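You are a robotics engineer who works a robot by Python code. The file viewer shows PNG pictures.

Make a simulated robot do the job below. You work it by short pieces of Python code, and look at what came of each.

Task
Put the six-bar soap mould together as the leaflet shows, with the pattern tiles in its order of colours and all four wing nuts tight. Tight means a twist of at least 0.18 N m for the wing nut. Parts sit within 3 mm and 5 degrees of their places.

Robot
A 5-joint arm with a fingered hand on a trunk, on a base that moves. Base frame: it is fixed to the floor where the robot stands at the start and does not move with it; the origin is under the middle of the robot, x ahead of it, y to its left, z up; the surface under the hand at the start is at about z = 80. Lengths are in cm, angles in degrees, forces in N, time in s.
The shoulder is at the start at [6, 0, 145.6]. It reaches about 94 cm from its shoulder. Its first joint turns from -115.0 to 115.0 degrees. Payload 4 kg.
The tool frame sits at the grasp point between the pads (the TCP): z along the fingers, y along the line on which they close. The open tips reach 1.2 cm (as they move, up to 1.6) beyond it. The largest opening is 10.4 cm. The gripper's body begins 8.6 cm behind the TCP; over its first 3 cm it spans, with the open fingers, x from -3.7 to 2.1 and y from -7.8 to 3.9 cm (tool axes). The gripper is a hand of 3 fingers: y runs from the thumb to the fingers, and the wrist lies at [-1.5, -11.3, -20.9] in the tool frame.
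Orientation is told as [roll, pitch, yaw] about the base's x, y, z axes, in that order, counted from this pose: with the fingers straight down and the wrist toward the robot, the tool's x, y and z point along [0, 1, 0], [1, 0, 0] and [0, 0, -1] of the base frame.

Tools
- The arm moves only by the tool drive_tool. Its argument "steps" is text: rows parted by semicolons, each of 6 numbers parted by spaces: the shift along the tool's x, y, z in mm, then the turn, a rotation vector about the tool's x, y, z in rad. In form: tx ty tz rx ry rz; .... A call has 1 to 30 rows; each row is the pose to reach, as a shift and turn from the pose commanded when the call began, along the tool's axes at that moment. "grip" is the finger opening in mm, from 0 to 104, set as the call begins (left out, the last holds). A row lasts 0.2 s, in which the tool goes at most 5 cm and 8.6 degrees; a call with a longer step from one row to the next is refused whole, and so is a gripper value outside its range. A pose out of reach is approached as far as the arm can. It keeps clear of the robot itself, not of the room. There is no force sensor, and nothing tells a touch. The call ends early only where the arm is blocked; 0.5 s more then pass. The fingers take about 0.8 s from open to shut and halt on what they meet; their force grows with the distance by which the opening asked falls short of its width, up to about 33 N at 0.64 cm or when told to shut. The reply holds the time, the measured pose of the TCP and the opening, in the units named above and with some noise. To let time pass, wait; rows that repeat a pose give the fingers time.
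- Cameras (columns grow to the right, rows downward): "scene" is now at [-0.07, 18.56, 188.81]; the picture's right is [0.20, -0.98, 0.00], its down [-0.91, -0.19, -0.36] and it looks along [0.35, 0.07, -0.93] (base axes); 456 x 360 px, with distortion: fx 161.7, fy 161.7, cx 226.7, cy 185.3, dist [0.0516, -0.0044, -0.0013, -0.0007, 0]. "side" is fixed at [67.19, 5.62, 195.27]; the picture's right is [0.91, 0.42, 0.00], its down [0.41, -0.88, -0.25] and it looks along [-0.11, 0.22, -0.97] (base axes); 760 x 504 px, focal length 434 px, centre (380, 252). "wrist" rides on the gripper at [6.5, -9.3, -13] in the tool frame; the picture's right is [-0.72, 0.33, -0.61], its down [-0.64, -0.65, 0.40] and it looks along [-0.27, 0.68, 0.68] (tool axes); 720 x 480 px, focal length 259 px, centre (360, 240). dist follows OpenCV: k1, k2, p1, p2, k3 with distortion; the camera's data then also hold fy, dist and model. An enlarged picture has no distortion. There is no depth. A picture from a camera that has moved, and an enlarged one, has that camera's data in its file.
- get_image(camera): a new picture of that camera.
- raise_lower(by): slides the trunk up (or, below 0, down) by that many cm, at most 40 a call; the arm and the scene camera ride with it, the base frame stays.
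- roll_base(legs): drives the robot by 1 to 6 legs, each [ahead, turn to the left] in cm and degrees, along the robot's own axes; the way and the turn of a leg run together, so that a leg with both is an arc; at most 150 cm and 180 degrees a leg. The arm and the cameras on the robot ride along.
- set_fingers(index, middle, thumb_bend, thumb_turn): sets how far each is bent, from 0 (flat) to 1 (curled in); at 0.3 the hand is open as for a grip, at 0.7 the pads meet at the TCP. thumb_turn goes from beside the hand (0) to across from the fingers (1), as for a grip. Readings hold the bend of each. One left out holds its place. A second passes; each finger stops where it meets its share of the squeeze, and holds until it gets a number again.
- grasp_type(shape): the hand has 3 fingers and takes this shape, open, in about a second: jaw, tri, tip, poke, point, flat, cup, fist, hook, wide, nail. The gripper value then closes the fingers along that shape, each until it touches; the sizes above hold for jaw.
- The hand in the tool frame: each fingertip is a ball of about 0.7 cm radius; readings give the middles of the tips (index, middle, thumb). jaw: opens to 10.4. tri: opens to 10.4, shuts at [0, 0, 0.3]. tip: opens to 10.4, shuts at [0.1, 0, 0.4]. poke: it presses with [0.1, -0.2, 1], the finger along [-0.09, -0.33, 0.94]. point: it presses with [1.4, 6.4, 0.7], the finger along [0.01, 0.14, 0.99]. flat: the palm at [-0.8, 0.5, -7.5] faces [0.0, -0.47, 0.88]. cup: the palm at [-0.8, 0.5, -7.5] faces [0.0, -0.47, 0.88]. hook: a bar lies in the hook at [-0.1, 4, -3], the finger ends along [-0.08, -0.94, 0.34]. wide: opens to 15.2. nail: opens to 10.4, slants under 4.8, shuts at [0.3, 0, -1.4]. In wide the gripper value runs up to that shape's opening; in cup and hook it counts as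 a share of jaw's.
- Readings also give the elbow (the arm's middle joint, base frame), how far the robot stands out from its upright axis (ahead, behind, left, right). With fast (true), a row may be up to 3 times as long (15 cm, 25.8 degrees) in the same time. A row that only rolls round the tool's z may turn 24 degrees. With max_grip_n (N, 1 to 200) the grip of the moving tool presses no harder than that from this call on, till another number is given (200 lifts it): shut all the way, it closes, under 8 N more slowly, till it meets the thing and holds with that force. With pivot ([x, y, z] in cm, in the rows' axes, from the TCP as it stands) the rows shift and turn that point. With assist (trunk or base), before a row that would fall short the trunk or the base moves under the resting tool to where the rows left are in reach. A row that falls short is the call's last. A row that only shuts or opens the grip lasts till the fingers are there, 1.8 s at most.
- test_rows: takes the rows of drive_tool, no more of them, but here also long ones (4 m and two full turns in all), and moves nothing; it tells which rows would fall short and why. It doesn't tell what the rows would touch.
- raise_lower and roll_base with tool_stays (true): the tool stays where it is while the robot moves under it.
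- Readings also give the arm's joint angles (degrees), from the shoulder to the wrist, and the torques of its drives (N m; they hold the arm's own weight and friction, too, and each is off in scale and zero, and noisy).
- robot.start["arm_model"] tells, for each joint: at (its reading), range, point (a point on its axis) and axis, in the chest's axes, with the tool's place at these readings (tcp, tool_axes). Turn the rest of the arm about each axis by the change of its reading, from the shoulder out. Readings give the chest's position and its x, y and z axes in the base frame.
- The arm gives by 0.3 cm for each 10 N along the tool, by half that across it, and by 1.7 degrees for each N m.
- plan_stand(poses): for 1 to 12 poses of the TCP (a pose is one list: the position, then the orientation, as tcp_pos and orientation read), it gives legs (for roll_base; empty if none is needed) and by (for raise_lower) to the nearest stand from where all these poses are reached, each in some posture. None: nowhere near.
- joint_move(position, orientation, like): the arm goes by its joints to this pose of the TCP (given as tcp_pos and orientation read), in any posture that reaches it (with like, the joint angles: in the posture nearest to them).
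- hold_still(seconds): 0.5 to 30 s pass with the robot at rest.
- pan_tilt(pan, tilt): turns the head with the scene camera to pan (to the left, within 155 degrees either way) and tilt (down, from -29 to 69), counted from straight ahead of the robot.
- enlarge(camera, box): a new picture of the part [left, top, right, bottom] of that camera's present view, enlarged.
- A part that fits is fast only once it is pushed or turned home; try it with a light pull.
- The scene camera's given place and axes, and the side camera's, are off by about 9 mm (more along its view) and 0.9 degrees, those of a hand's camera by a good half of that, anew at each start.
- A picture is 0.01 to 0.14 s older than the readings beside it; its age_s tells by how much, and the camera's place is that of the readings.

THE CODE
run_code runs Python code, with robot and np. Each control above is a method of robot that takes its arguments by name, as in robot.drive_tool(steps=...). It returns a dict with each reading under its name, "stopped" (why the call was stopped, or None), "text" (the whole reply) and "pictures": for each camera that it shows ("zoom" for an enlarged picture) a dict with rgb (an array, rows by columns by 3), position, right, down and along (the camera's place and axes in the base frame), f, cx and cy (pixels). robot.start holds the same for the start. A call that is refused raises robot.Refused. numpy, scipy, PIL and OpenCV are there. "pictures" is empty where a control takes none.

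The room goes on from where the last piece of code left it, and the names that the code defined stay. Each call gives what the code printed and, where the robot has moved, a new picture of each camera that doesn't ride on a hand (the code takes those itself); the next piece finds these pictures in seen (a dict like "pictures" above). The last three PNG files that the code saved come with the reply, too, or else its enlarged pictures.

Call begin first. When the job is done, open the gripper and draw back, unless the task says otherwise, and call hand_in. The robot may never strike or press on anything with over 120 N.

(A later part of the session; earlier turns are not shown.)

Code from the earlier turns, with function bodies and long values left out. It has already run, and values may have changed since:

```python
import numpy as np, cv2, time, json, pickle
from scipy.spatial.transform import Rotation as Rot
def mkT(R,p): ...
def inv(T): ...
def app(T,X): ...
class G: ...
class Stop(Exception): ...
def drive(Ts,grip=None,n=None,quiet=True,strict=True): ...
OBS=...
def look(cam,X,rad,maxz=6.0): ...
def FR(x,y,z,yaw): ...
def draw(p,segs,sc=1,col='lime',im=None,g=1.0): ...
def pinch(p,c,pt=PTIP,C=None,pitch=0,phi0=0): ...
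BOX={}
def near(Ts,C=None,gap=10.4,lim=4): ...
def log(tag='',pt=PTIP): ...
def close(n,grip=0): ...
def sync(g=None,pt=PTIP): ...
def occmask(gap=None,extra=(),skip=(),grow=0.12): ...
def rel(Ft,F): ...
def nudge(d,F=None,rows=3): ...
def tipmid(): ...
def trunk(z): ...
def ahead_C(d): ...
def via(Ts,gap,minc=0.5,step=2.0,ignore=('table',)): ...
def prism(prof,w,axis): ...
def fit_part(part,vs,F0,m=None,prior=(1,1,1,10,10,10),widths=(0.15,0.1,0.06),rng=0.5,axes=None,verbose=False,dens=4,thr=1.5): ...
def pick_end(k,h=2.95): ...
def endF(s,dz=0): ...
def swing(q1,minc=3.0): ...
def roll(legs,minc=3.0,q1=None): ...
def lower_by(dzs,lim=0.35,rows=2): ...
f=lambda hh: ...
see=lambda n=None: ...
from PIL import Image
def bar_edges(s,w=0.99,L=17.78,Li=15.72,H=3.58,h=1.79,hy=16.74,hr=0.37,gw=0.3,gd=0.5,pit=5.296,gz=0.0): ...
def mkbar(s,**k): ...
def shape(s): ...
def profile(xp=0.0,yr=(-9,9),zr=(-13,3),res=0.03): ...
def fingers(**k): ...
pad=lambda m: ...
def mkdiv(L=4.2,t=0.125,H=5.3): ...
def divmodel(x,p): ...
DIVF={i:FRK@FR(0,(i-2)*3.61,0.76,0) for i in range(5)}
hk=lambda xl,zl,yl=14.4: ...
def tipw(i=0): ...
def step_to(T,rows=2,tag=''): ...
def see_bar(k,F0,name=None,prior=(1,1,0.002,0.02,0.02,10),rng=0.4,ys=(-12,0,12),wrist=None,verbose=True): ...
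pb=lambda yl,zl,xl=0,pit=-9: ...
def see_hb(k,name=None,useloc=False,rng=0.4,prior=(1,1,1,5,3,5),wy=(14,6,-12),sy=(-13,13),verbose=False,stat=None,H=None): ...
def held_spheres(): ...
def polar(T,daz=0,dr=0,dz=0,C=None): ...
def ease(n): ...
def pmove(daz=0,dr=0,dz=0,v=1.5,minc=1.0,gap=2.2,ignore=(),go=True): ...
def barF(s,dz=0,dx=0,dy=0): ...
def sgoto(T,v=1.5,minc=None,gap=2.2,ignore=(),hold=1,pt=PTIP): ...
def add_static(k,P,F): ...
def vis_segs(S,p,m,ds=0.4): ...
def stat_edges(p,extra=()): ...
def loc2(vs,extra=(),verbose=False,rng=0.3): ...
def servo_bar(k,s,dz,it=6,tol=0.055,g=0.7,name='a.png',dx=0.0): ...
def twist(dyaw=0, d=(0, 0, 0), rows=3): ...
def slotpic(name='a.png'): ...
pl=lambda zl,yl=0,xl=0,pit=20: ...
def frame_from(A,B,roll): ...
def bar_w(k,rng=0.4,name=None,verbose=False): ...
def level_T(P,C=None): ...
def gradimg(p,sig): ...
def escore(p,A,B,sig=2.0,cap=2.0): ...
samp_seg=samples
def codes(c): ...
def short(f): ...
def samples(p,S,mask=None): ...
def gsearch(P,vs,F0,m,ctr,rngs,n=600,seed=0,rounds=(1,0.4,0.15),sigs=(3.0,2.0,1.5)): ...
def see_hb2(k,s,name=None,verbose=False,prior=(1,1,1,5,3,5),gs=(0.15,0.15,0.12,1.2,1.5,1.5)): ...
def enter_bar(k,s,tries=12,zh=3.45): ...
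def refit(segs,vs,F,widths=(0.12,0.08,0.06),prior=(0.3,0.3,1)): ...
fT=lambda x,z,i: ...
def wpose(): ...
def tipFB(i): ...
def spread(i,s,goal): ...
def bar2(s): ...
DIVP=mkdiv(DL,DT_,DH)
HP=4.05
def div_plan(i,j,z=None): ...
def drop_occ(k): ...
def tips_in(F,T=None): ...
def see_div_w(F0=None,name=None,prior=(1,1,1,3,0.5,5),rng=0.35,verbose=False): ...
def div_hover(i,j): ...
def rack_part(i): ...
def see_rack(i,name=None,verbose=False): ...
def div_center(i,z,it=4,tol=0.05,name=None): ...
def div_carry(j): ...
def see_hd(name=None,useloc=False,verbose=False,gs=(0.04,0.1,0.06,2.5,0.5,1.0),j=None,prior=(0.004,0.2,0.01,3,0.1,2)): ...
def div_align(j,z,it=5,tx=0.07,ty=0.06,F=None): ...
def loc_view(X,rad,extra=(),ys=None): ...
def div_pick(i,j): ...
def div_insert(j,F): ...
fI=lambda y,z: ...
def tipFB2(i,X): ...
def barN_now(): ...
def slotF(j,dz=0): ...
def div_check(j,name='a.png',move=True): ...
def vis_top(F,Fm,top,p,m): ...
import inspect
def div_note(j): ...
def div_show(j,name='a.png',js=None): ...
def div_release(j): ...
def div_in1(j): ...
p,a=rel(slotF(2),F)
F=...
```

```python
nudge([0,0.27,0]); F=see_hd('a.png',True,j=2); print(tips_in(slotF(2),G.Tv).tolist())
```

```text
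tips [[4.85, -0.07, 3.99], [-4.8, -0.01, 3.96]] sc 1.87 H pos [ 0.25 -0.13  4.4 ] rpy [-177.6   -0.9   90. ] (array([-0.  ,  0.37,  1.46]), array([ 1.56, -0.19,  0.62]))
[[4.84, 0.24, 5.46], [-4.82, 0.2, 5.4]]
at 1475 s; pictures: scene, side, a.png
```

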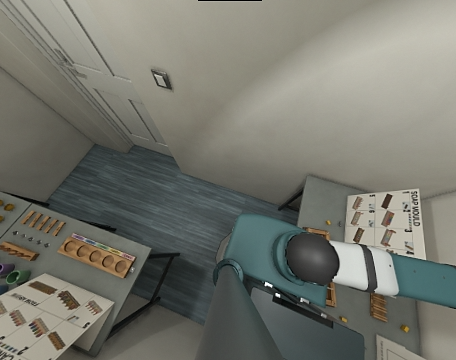

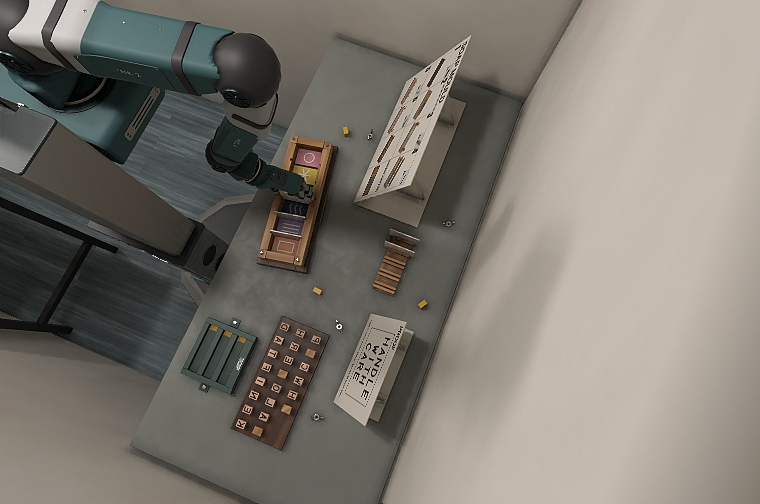

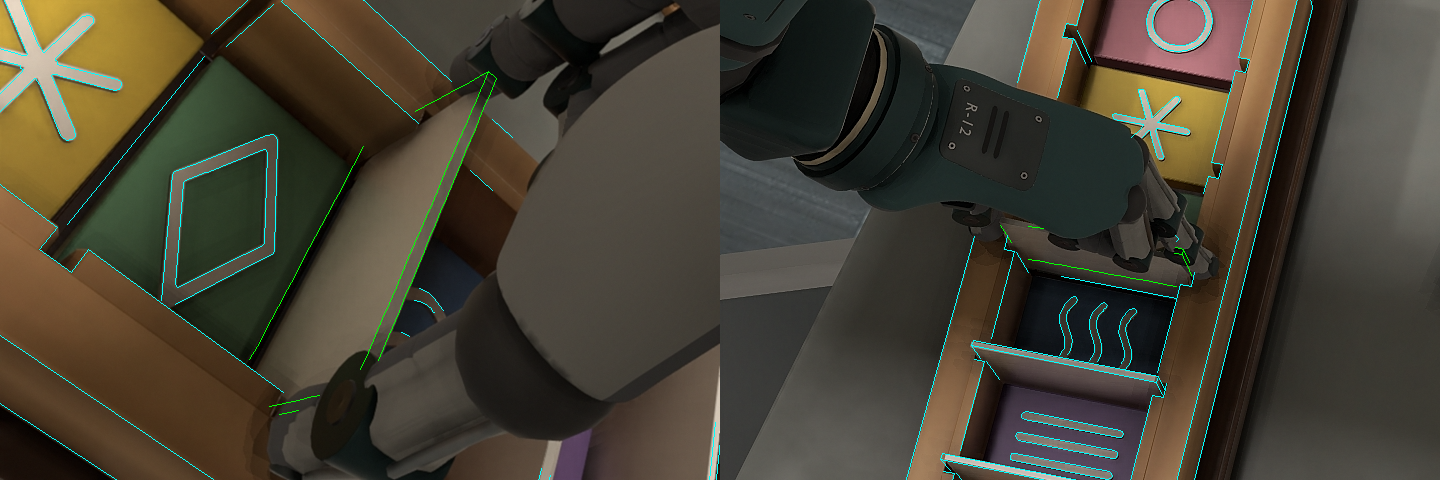

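```python
def see_in(j,name='a.png'):
    # plate in the grooves: search over tilt with the pinch line fixed
    F=see_hd(None,True,j=j); w=G.ws[0]; m=occmask(); best=None
    for r_ in np.arange(-8,3.1,0.5):
        Fr=F@FR(0,0,HP,0)@mkT(Rot.from_euler('x',r_,degrees=True).as_matrix(),[0,0,0])@FR(0,0,-HP,0)
        p,a=rel(slotF(j),Fr)
        if abs(p[1])>0.2: continue
        A,B=samp_seg(DIVP.vis(Fr,w,m),0.12); t,n=escore(w,A,B,1.2,cap=8)
        if best is None or t/n>best[0]: best=(t/n,Fr)
    if best is not None: F=fit_part(DIVP,[w],best[1],m,prior=(0.02,0.3,0.05,3,0.3,2),rng=0.02,widths=(0.05,0.04),dens=6)
    s=look('side',app(F,[0,0,2.6]),6)
    ims=[np.array(draw(p,stat_edges(p,DIVP.occ(F)),col='cyan',im=draw(p,DIVP.vis(F,p,m))))[:480,:720] for p in (w,s)]
    Image.fromarray(np.hstack(ims)).save(name); print(' in',rel(slotF(j),F),tips_in(slotF(j),G.Tv).tolist()); return F
F=see_in(2)
```

```text
tips [[4.94, 0.0, 4.06], [-4.71, 0.03, 3.96]] sc 1.89 H pos [-0.   -0.25  4.44] rpy [179.7  -1.3  90.2] (array([-0.12,  0.11,  1.42]), array([-1.22,  0.23,  0.44]))
 in (array([-0.14,  0.12,  1.43]), array([-1.24,  0.33,  0.37])) [[4.84, 0.24, 5.46], [-4.81, 0.2, 5.4]]
at 1475 s; pictures: a.png
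```

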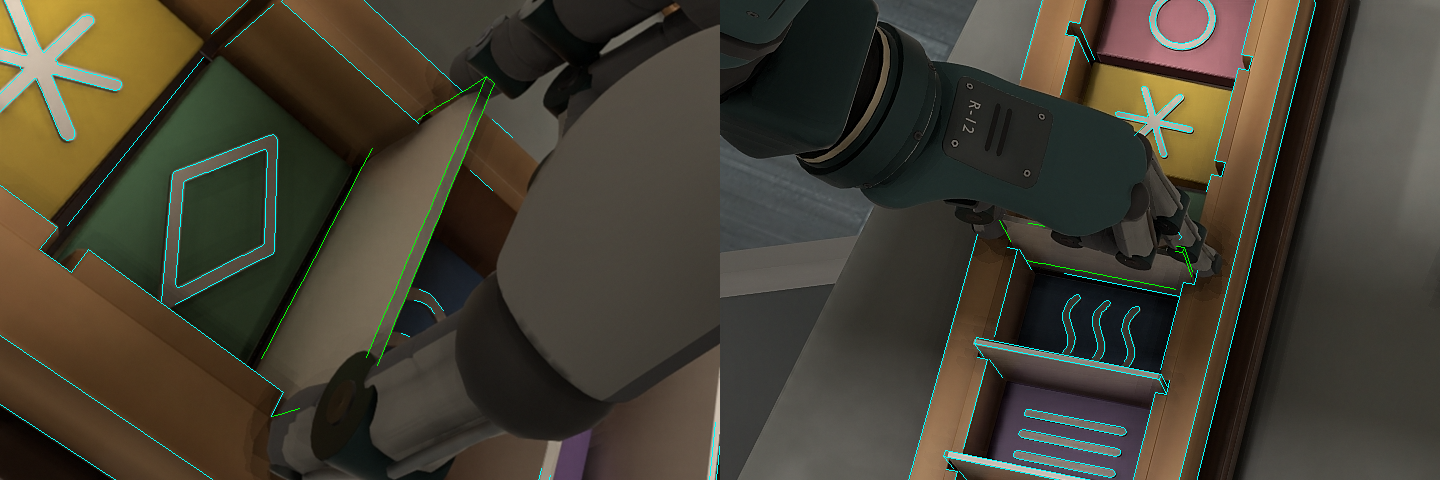

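```python
dz=tips_in(slotF(2),G.Tv)[:,2].mean()-4.55
print(lower_by([dz/4]*4,lim=0.25)); F=see_in(2)
```

```text
dz 0.21999999999999997 z 87.65 cmd 87.83 tq [-0.07 -0.05 -0.3   0.01  0.01] gap 8.89
 dz 0.21999999999999997 z 87.43 cmd 87.61 tq [ 0.9  -0.65 -0.22 -0.04 -0.03] gap 8.89
 dz 0.21999999999999997 z 87.27 cmd 87.39 tq [ 0.04 -0.58 -0.63  0.02  0.06] gap 8.89
 dz 0.21999999999999997 z 87.11 cmd 87.17 tq [ 0.84 -0.54 -0.49 -0.05 -0.03] gap 8.89
True
  tips [[4.93, -0.05, 3.95], [-4.59, 0.05, 4.01]] sc 1.92 H pos [ 0.09 -0.24  4.33] rpy [-179.7   -1.2   90.1] (array([-0.06,  0.15,  0.76]), array([-0.64,  0.13,  0.52]))
 in (array([-0.05, -0.07,  0.77]), array([-3.25,  0.2 ,  0.59])) [[4.88, 0.18, 4.7], [-4.64, 0.2, 4.78]]
at 1477 s; pictures: scene, side, a.png
```

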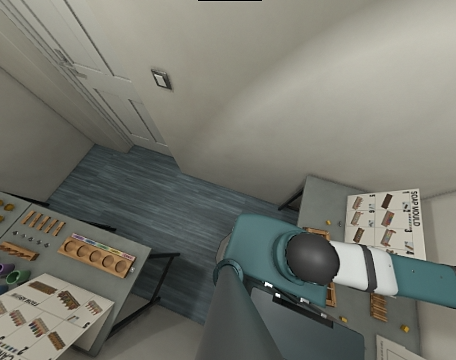

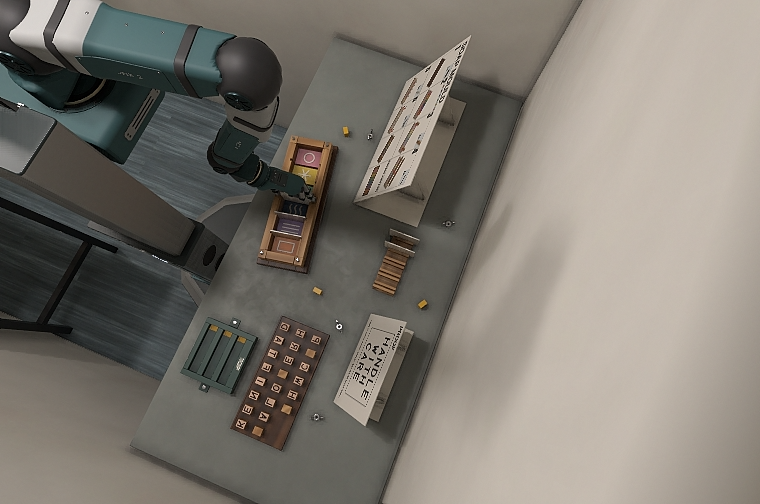

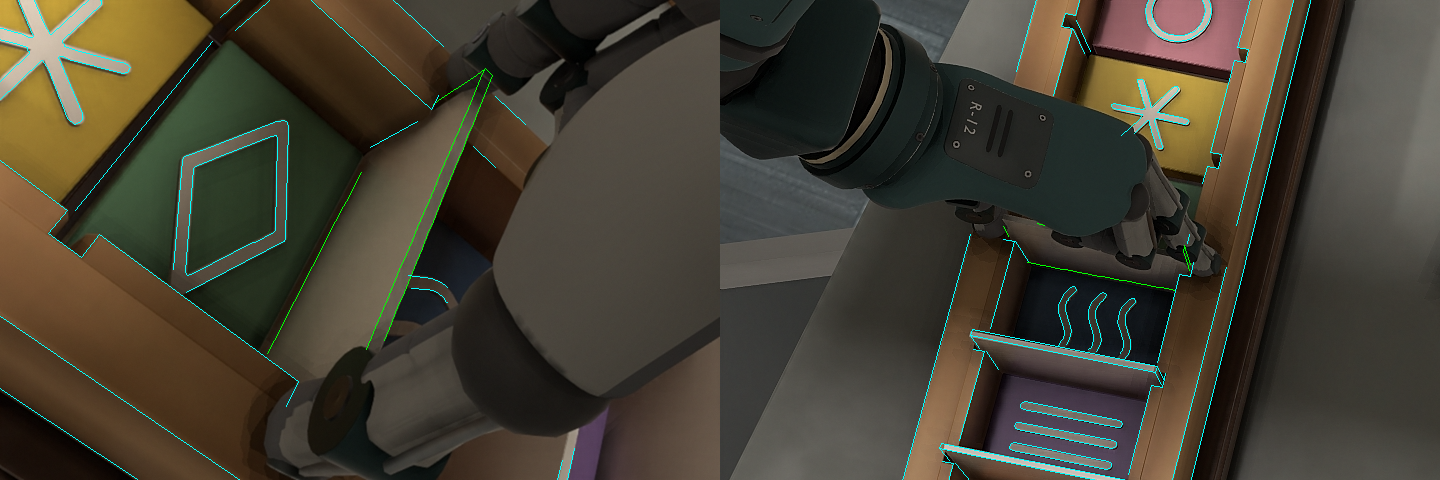

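```python
print(lower_by([0.14,0.14],lim=0.25)); F=see_in(2)
```

```text
dz 0.14 z 86.8 cmd 87.03 tq [-0.77  0.14  0.75  0.09  0.04] gap 8.89
 dz 0.14 z 86.95 cmd 86.89 tq [-0.71 -0.26  0.16  0.14  0.06] gap 9.07
True
  tips [[4.83, 0.25, 4.02], [-4.84, 0.15, 4.16]] sc 1.91 H pos [-0.4  -0.11  4.42] rpy [176.8  -0.7  90.8] (array([ 0.06, -0.3 ,  0.43]), array([-4.18, -0.41, -0.23]))
 in (array([ 0.04, -0.29,  0.41]), array([-3.93, -0.4 , -0.26])) [[4.87, 0.22, 4.45], [-4.81, 0.17, 4.53]]
at 1478 s; pictures: scene, side, a.png
```

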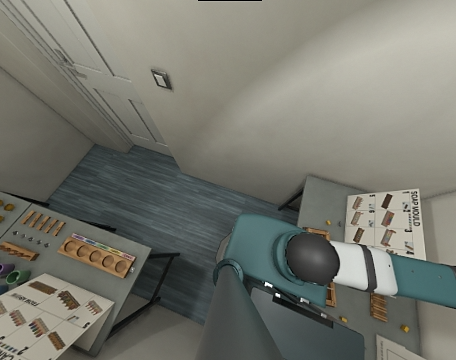

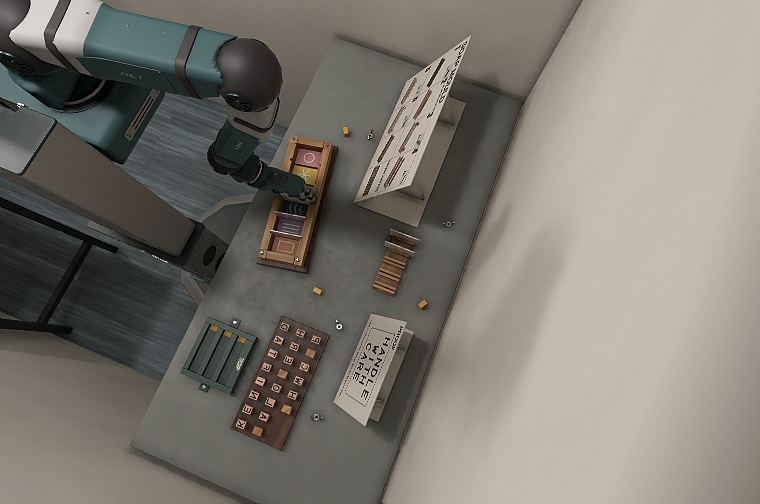

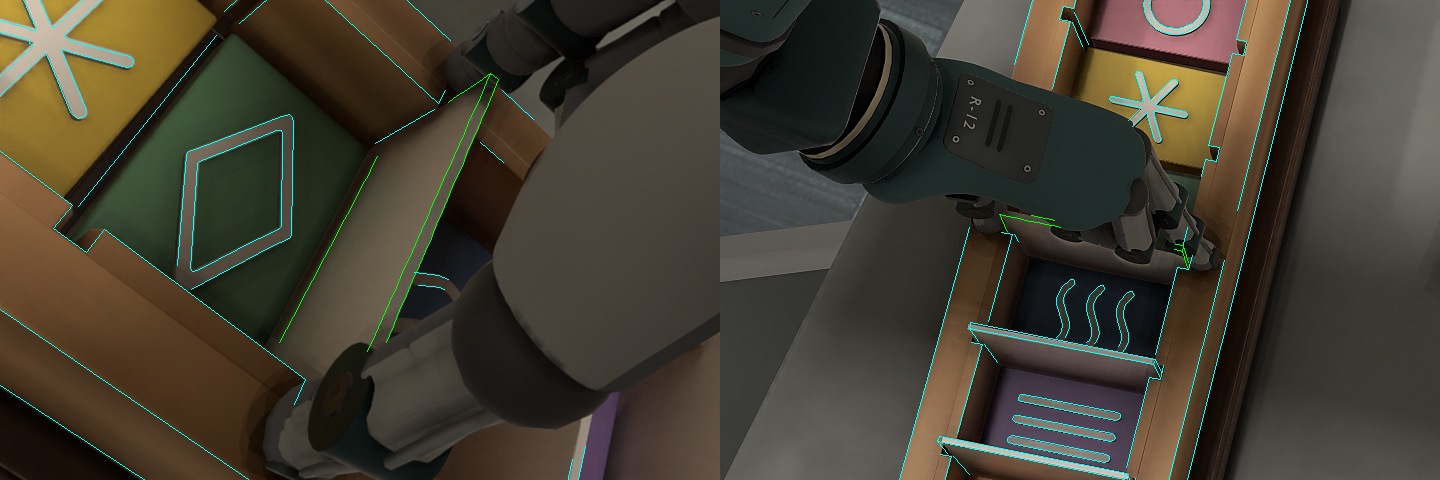

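```python
nudge([0,-0.12,0]); div_release(2)
```

```text
pmove {'tiles': 3.3, 'barN': 0.3, 'barF': 0.4}
at 1483 s; pictures: scene, side, a.png
```

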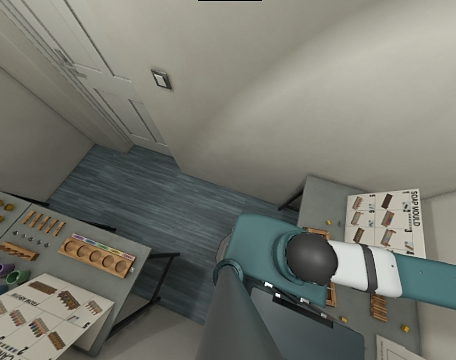

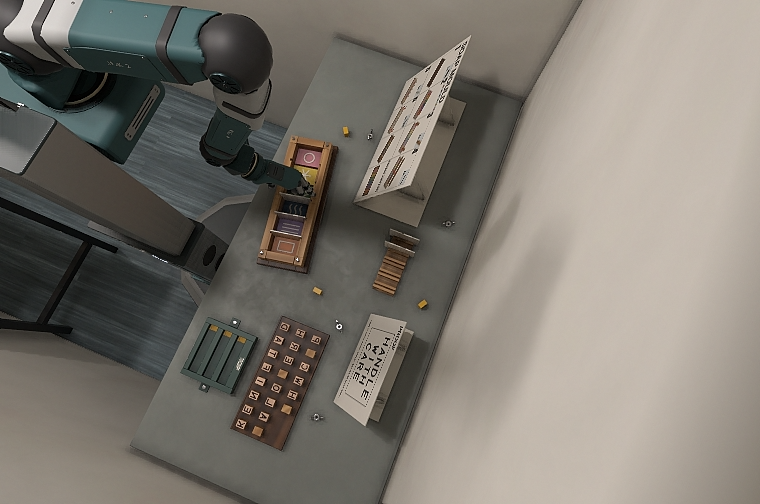

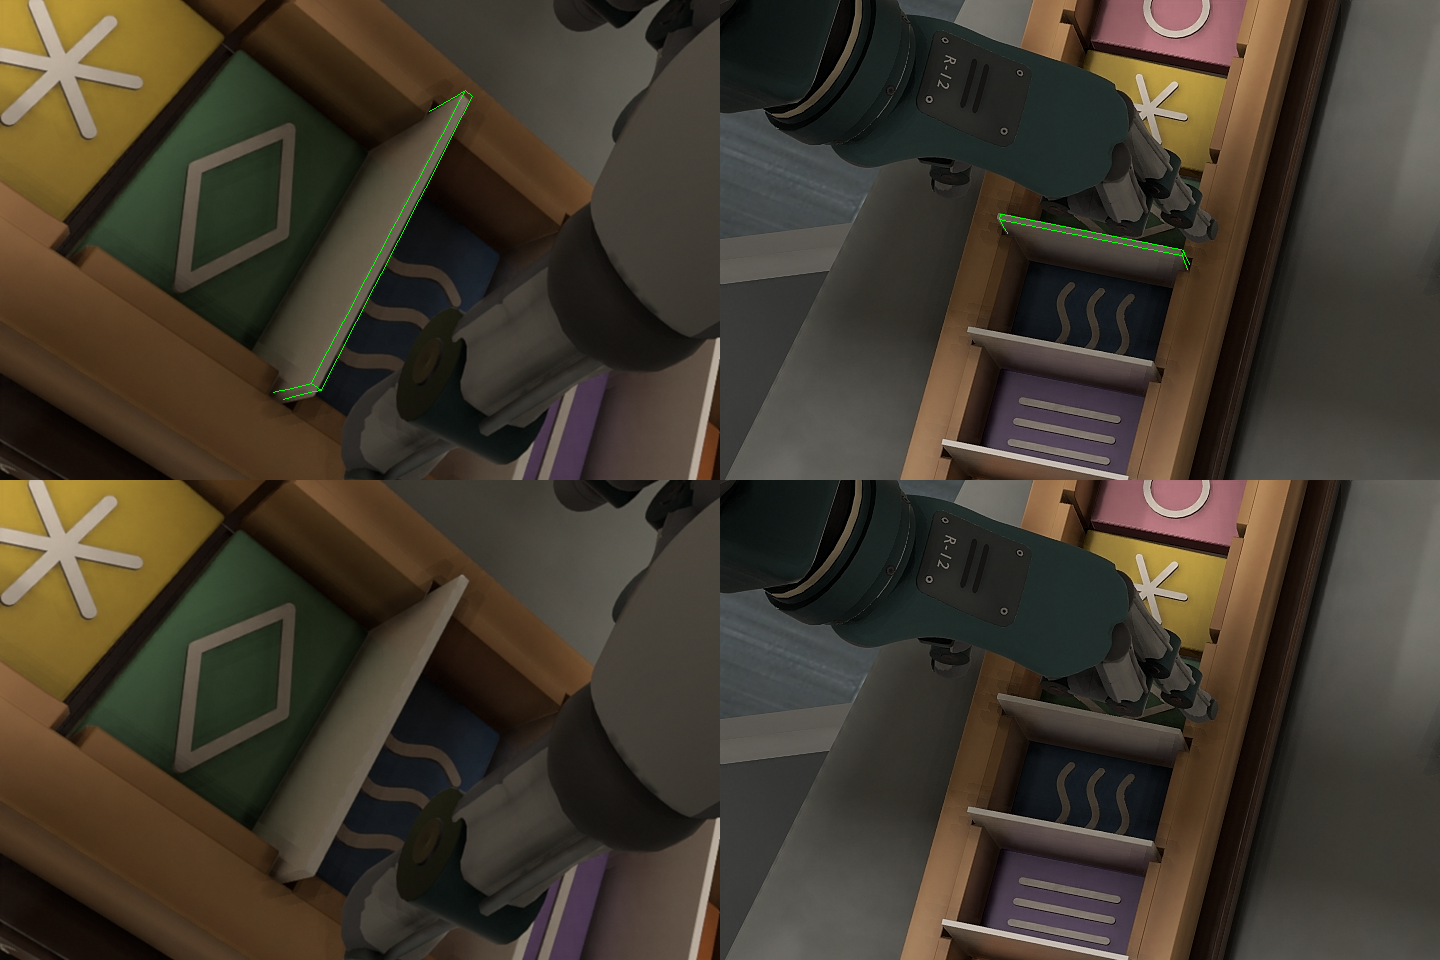

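```python
div_note(2)
def div_pick(i,j):
    d=div_plan(i,j); roll([[d,0]]); trunk(140)
    if abs(div_plan(i,j))>1.3: roll([[div_plan(i,j),0]])
    BOX.pop('div%d'%i,None); drop_occ('div%d_'%i)
    fd=lambda z: pinch(app(DIVF[i],[0,0,z]),3.55)
    drive([G.Tc],grip=96,n=20); via([fd(11),fd(7)],gap=9.6,step=2.5); sync(); sgoto(fd(6),v=1.0,hold=2)
    return div_pick2(i)
def div_pick2(i):
    F,ok=div_center(i,5.9,it=3,tol=0.12)
    F,ok=div_center(i,HP+0.03,it=6,name='a.png')
    if not ok: raise Stop('not centred')
    G.H0=inv(G.Tp)@F; close(3); log('closed')
    t=np.array(G.r['fingertips'])
    if not 9.3<t[0,1]-t[2,1]<10.1: raise Stop('bad pinch')
    G.H0[1,3]+=tipmid()-app(G.H0,[0,0,HP])[1]
    pmove(dz=2.0,v=0.6,minc=-1,gap=8.3); F=see_hd('a.png',verbose=True,gs=(0.08,0.1,0.15,2.5,0.8,1.0),prior=(0.02,0.5,0.1,3,0.5,2)); G.H0=G.H.copy(); return F
pmove(dz=3,minc=1,gap=9.6); F=div_pick(3,3)
```

```text
pmove {'din2': 3.6}
legs [[7.3, 0.0]] margins {'right': 25.4, 'left': 25.4, 'table': 3.3, 't2': 26.8, 'leg': 24.4} q1 80 arm {'barN': 7.5, 'barF': 7.7, 'din2': 6.3}
base [-0.84 27.99 92.9 ]
via {'leaf': 2.5}
  tips [[5.37, 0.16, 5.82], [-5.62, 0.16, 5.95]] yaw 0.0 sc 1.80 [-0.09 -0.11  0.12]
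  tips [[5.46, -0.03, 5.91], [-5.53, -0.01, 6.06]] yaw -0.1 sc 1.82 [ 0.05 -0.14  0.12]
  tips [[5.46, -0.03, 5.9], [-5.53, -0.01, 6.06]] yaw -0.1 sc 1.82 [ 0.05 -0.14  0.12]
  tips [[5.47, 0.09, 4.18], [-5.52, 0.1, 4.31]] yaw -0.05 sc 1.81 [ 0.03 -0.11  0.1 ]
  tips [[5.46, 0.08, 4.06], [-5.53, 0.1, 4.19]] yaw -0.1 sc 1.79 [-0.1  -0.15 -0.04]
  tips [[5.47, -0.05, 4.04], [-5.52, -0.03, 4.15]] yaw -0.1 sc 1.80 [-0.11 -0.06  0.14]
closed pt [60.26 34.37 84.99] err [0.11 0.05 0.12] [ 0.25  0.24 -0.15] gap 9.19 tq [ -1.51 -14.97  -3.48  -0.34   0.09] tips [ 0.08  4.91  0.57 -0.82 -0.38 -5.27 -0.03 -5.11  0.23]
pmove {'leaf': 2.3, 'rack': 2.7, 'div4': 2.7}
n 175 med 0.0066 inl 0.99
  tips [[4.86, 0.1, 4.22], [-5.08, -0.07, 4.1]] sc 1.78 H pos [ 0.33 -0.22  4.54] rpy [-175.6   -2.6   90.2]
at 1497 s; pictures: scene, side, a.png
```

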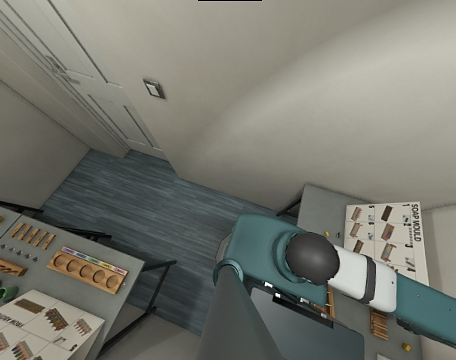

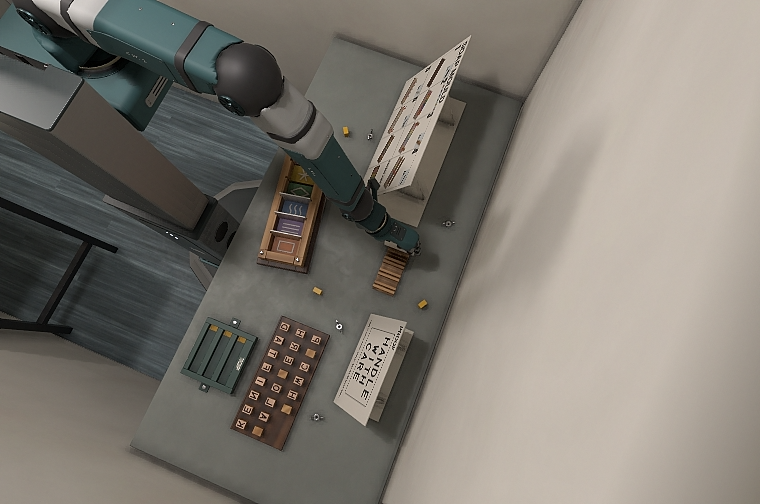

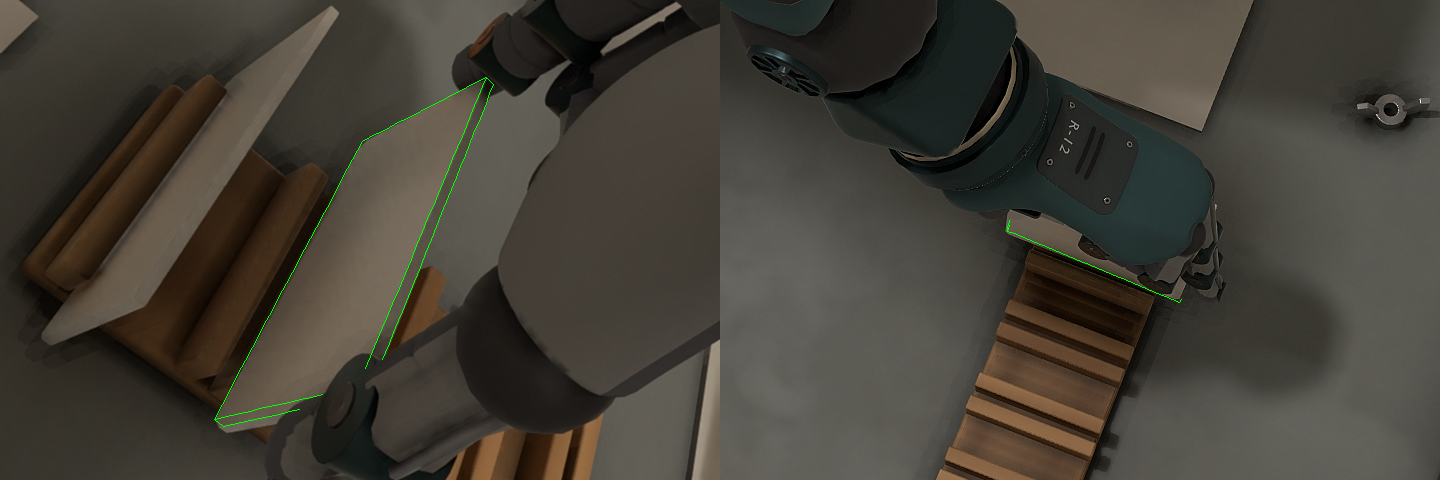

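```python
F=see_hd('a.png',verbose=True,gs=(0.08,0.1,0.15,2.5,1.5,1.0),prior=(0.02,0.5,0.1,3,0.5,2)); G.H0=G.H.copy()
F=div_carry(3); F,ok=div_align(3,4.15,F=F,it=6); print(ok)
```

```text
n 181 med 0.0045 inl 0.99
  tips [[5.11, -0.02, 4.04], [-4.83, -0.06, 4.11]] sc 1.76 H pos [ 0.36 -0.38  4.44] rpy [-175.8   -1.4   89.6] 
pmove {'leaf': 3.4, 'rack': 1.0, 'div4': 3.0, 'table': 2.9}
sgoto {'din2': 2.8}
lean 1.1757365622498888
n 622 med 0.0146 inl 0.93
n 172 med 0.0052 inl 1.0
  tips [[5.09, -0.13, 4.09], [-4.74, -0.08, 3.88]] sc 1.99 H pos [ 0.42 -0.39  4.4 ] rpy [-175.9   -1.7   89.8] (array([0.07, 0.05, 4.44]), array([ 1.05, -0.31, -0.26]))
  tips [[5.07, -0.11, 4.13], [-4.75, -0.09, 3.85]] sc 1.99 H pos [ 0.42 -0.4   4.4 ] rpy [-175.9   -2.1   89.9] (array([-0.04,  0.03,  4.19]), array([ 1.06,  0.17, -0.45]))
True
at 1506 s; pictures: scene, side, a.png
```

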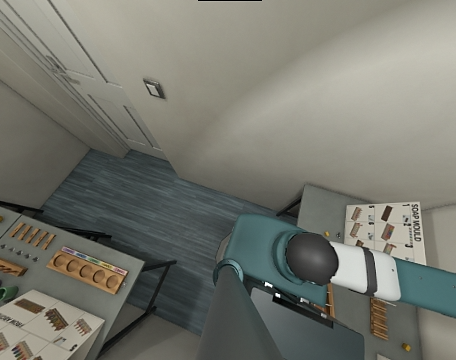

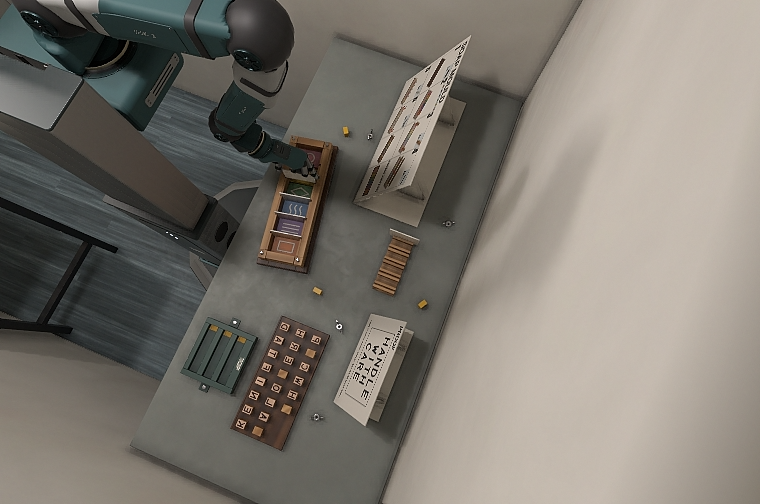

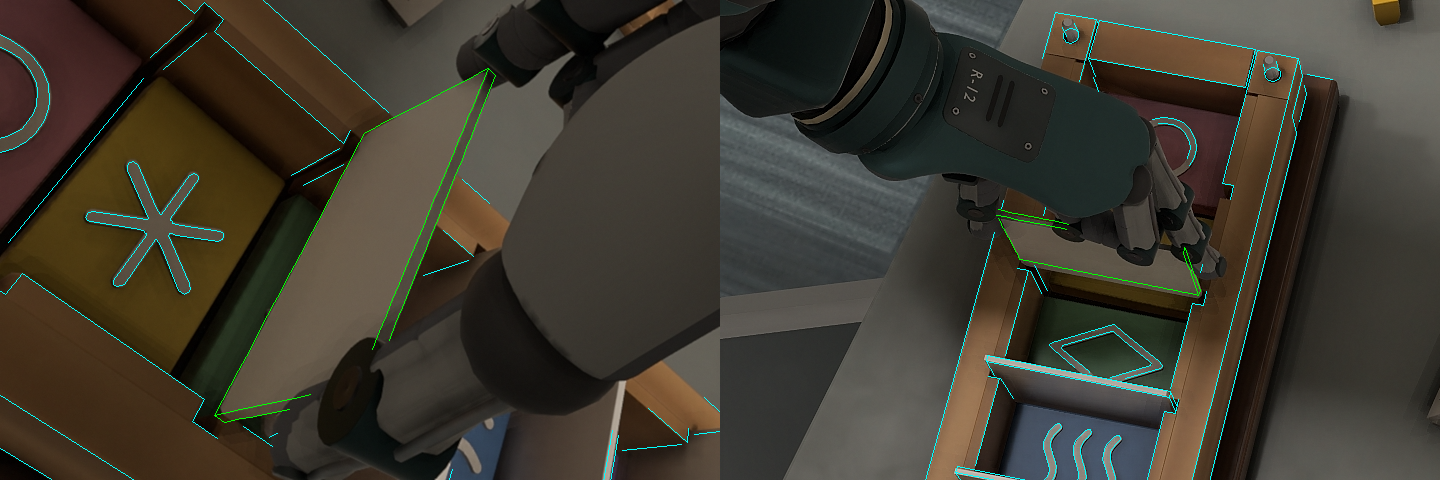

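```python
F=div_in1(3); t=tips_in(slotF(3),G.Tv)
nudge([0,0.12-t[:,1].mean(),0]); F=see_in(3)
```

```text
dz 0.25 z 90.42 cmd 90.61 tq [ 0.31  0.39 -0.04 -0.06  0.04] gap 9.24
 dz 0.2 z 90.37 cmd 90.41 tq [ 0.01  0.63 -0.3   0.02 -0.05] gap 9.24
 dz 0.2 z 90.14 cmd 90.21 tq [ 0.44  1.28 -0.19 -0.1   0.02] gap 9.24
 dz 0.25 z 89.79 cmd 89.96 tq [ 0.56 -0.08 -0.75 -0.02  0.05] gap 9.24
  tips [[5.05, -0.12, 4.11], [-4.78, -0.08, 3.88]] sc 1.97 H pos [ 0.44 -0.36  4.41] rpy [-175.6   -1.9   89.8] (array([0.04, 0.06, 3.37]), array([ 1.46,  0.04, -0.28]))
 dz 0.46730134504025145 z 89.38 cmd 89.49 tq [ 0.59 -0.62 -0.13 -0.02 -0.05] gap 9.25
 dz 0.46730134504025145 z 88.91 cmd 89.03 tq [ 0.56 -0.59 -0.11  0.03  0.  ] gap 9.25
 dz 0.46730134504025145 z 88.34 cmd 88.56 tq [ 0.5  -0.69  0.07 -0.01  0.01] gap 9.25
 dz 0.46730134504025145 z 87.97 cmd 88.09 tq [ 0.65 -0.63 -0.2  -0.08 -0.02] gap 9.25
  tips [[5.04, -0.12, 4.12], [-4.79, -0.01, 3.98]] sc 1.97 H pos [ 0.42 -0.31  4.46] rpy [-175.5   -1.2   89.5] (array([0.08, 0.1 , 1.4 ]), array([ 1.36, -0.61,  0.03]))
[[5.08, -0.11, 5.56], [-4.75, -0.01, 5.33]]
  tips [[5.07, -0.09, 4.11], [-4.76, -0.1, 3.87]] sc 1.97 H pos [ 0.46 -0.38  4.4 ] rpy [-175.3   -1.9   90.1] (array([-0.03,  0.29,  1.46]), array([ 1.53,  0.17, -0.21]))
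 in (array([-0.01,  0.1 ,  1.51]), array([-1.02,  0.1 , -0.1 ])) [[5.05, 0.07, 5.55], [-4.78, 0.1, 5.34]]
at 1512 s; pictures: scene, side, a.png
```

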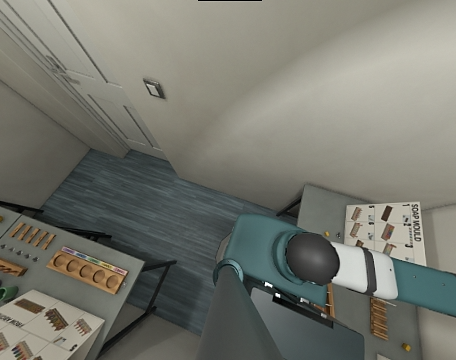

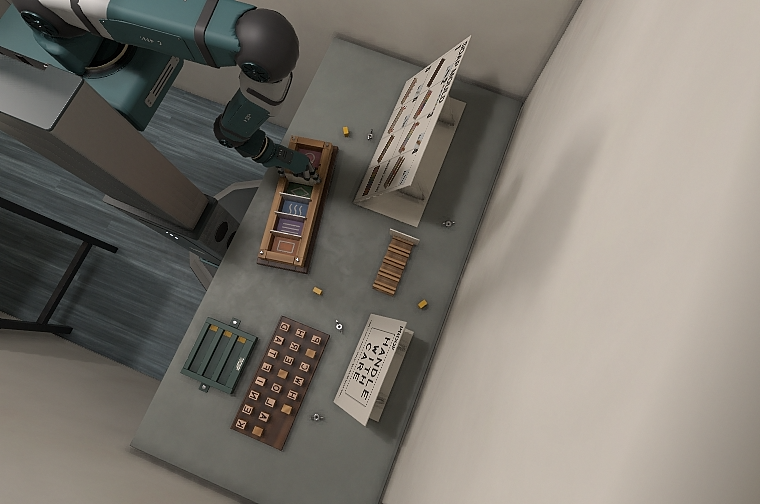

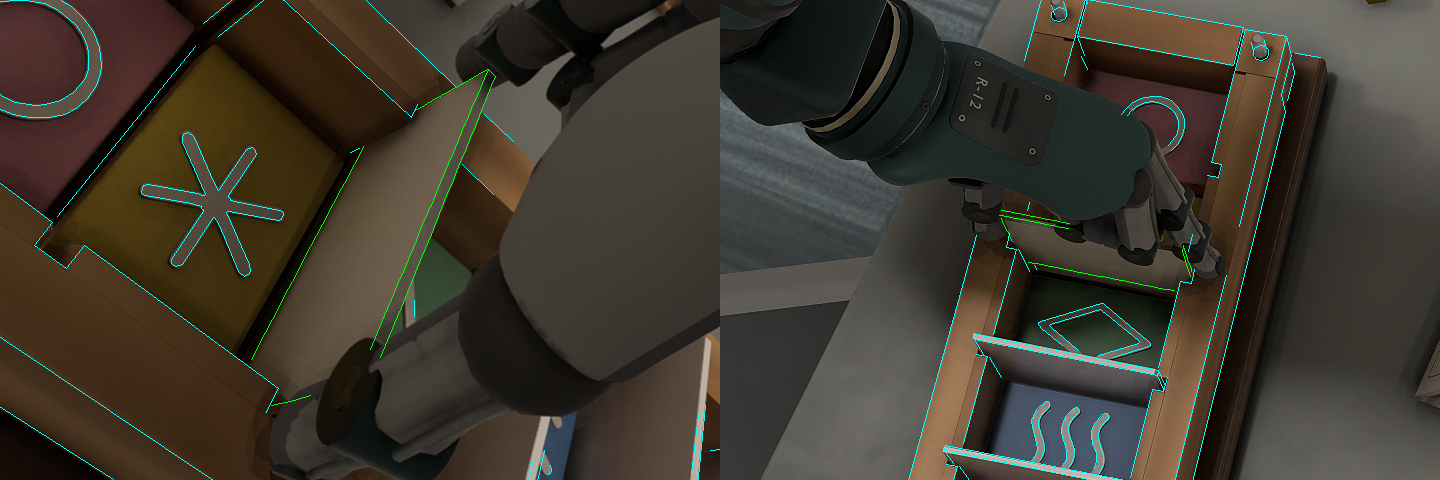

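```python
nudge([0,0.05,0],rows=1); dz=tips_in(slotF(3),G.Tv)[:,2].min()-4.45
print(lower_by([dz/4]*4,lim=0.25)); F=see_in(3)
```

```text
dz 0.24249999999999994 z 87.69 cmd 87.85 tq [-0.14  0.49 -0.49  0.04 -0.1 ] gap 9.15
 dz 0.24249999999999994 z 87.49 cmd 87.61 tq [-0.56  0.57 -0.27 -0.04  0.02] gap 9.15
 dz 0.24249999999999994 z 87.23 cmd 87.36 tq [-0.25  0.31 -1.16  0.05 -0.06] gap 9.15
 dz 0.24249999999999994 z 87.11 cmd 87.12 tq [-0.81 -0.35 -0.45 -0.06 -0.06] gap 9.14
True
  tips [[5.09, 0.08, 4.04], [-4.68, 0.06, 4.04]] sc 1.99 H pos [ 0.1  -0.33  4.44] rpy [-177.6   -0.9   90. ] (array([0.11, 0.08, 0.57]), array([-0.67, -0.92,  0.1 ]))
 in (array([ 0.13, -0.03,  0.64]), array([-2.42, -0.94,  0.06])) [[5.13, 0.22, 4.69], [-4.63, 0.18, 4.53]]
at 1515 s; pictures: scene, side, a.png
```

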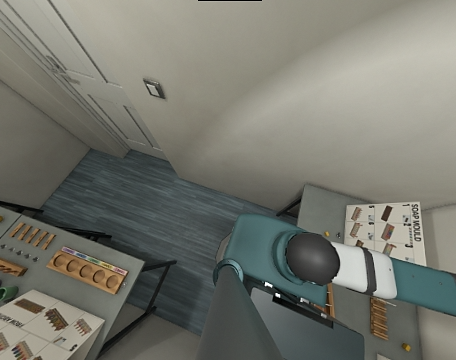

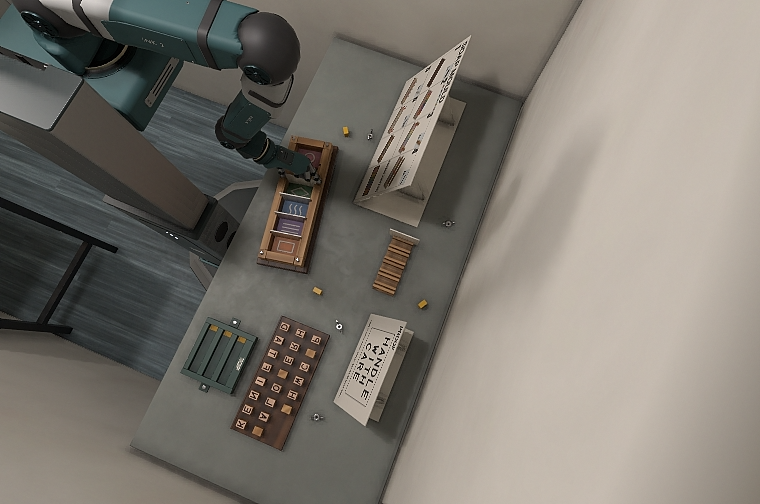

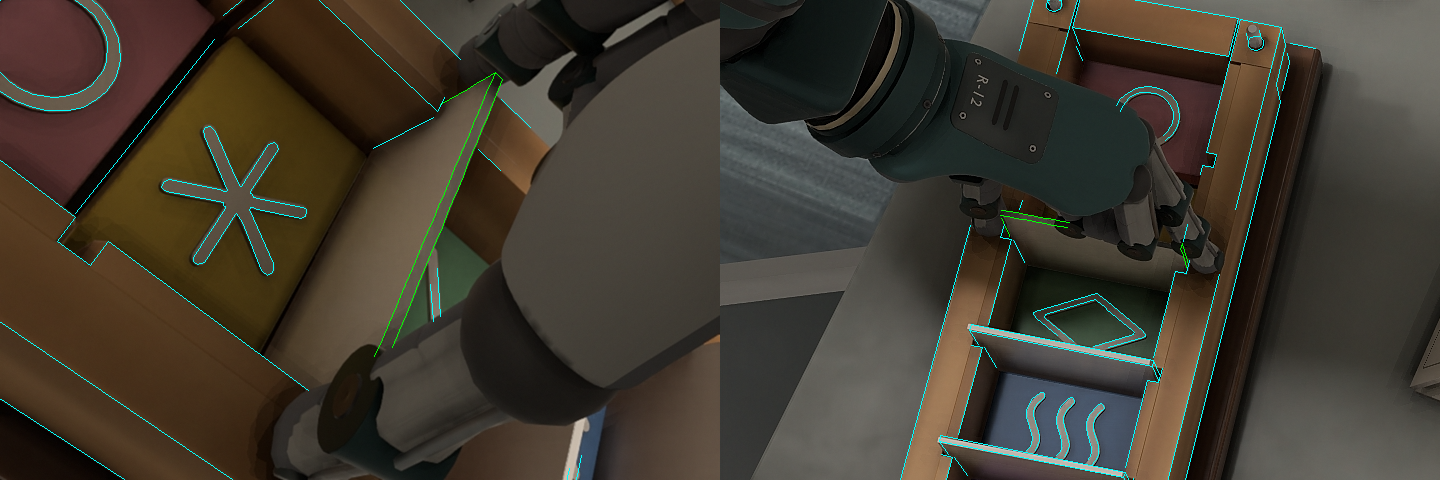

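```python
print(lower_by([0.15],lim=0.25)); nudge([0,-0.12,0]); div_release(3)
```

```text
dz 0.15 z 86.87 cmd 86.97 tq [ 0.6   0.1  -0.27  0.02 -0.03] gap 9.14
True
pmove {'tiles': 3.3, 'barN': 0.4, 'barF': 0.5}
at 1520 s; pictures: scene, side, a.png
```

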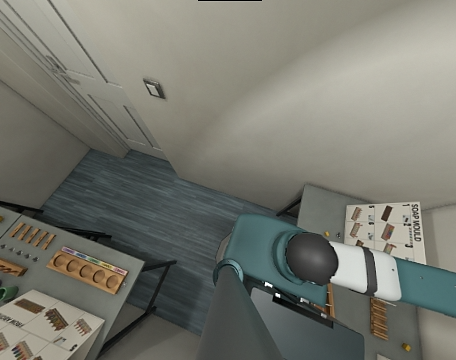

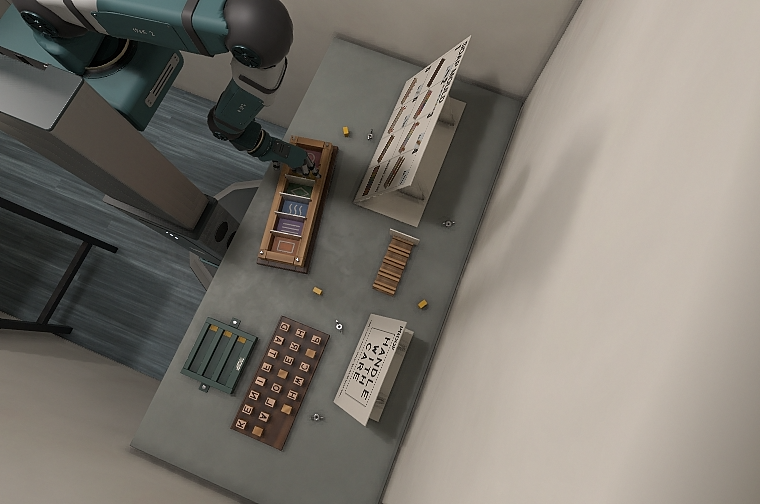

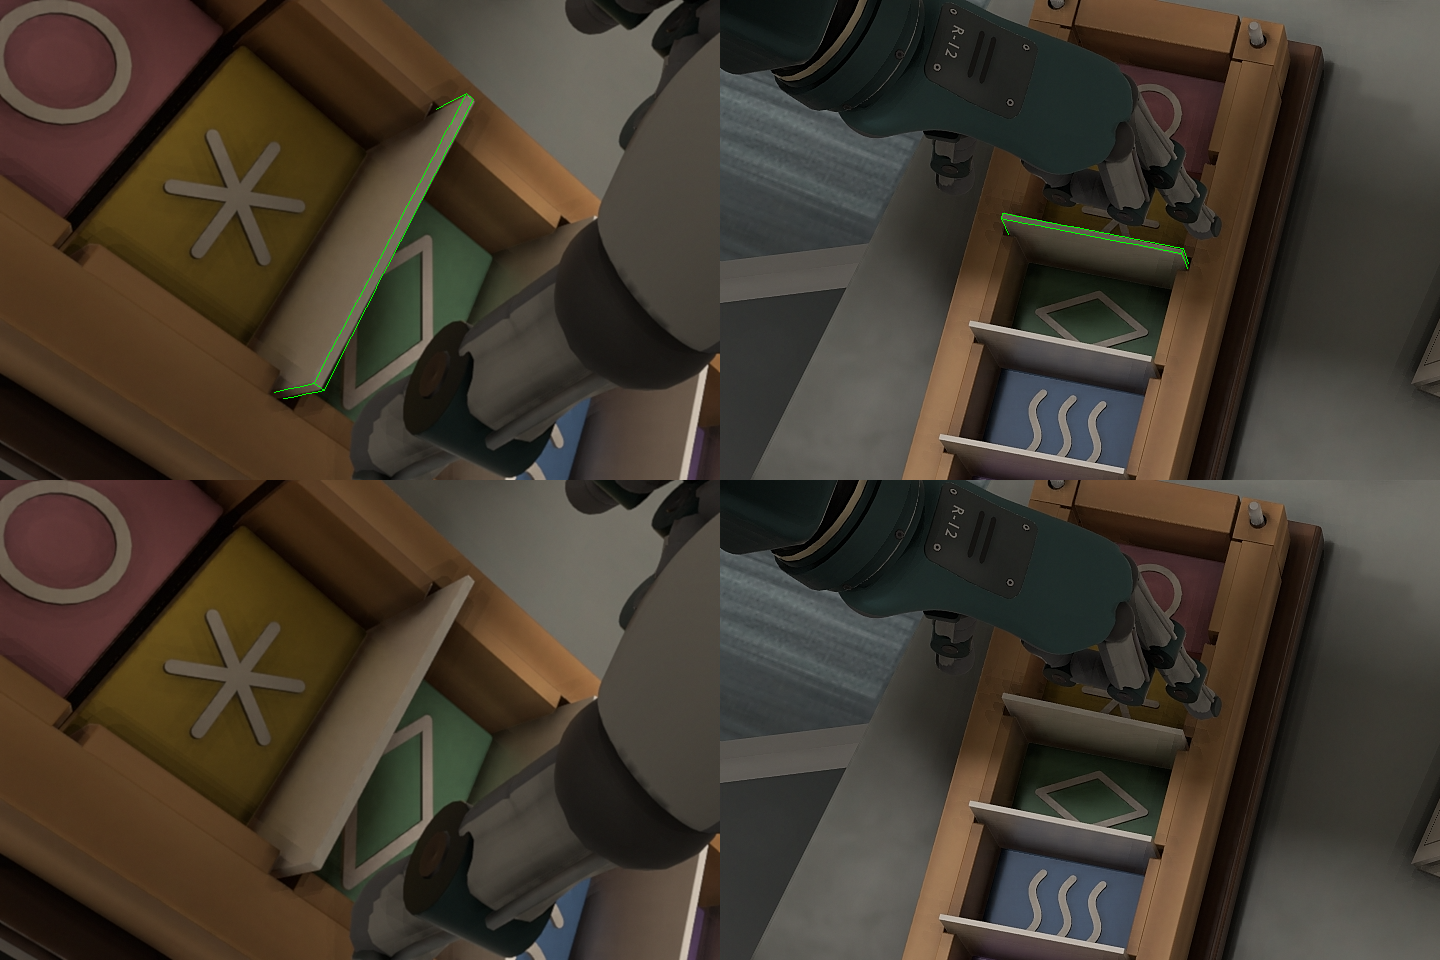

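```python
div_note(3); pmove(dz=3,minc=1,gap=9.6)
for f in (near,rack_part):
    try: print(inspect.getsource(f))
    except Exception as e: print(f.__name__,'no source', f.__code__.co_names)
print(OBS.keys()); print(OBS.get('leaf'))
d=div_plan(4,4); print(d)
for dd in (d-12,d-8,d-4,d,d+4):
    C=ahead_C(dd)
    try:
        Ts=[pinch(app(DIVF[4],[0,0,z]),3.55,C=C) for z in (4,6,11)]
        print(round(dd,1),'lean',round(G.lean,1),near(Ts,C=C,gap=9.6,lim=4), np.round(app(Ts[0],[6.5,-9.3,-13]),1), np.round(app(Ts[0],[-1.5,-11.3,-20.9]),1))
    except Stop as e: print(dd,e)
```

```text
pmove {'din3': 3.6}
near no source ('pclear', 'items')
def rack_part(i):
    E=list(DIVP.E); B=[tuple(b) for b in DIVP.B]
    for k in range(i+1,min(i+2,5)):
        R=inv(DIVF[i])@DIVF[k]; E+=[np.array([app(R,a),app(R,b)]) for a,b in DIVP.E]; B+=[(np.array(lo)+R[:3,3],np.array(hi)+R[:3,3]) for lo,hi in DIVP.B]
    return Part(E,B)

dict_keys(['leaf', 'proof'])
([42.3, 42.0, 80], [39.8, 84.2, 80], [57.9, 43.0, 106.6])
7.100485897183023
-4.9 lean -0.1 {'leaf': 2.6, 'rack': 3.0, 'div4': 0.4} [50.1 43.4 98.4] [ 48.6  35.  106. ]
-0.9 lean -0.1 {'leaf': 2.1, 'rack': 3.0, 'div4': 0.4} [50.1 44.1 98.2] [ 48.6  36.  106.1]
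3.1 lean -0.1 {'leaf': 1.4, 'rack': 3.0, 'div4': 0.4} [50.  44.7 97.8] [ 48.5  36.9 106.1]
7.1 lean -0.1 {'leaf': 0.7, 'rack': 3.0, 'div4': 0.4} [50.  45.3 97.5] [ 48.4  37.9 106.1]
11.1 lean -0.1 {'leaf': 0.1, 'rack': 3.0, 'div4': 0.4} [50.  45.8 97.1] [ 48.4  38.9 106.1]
at 1521 s; pictures: scene, side
```

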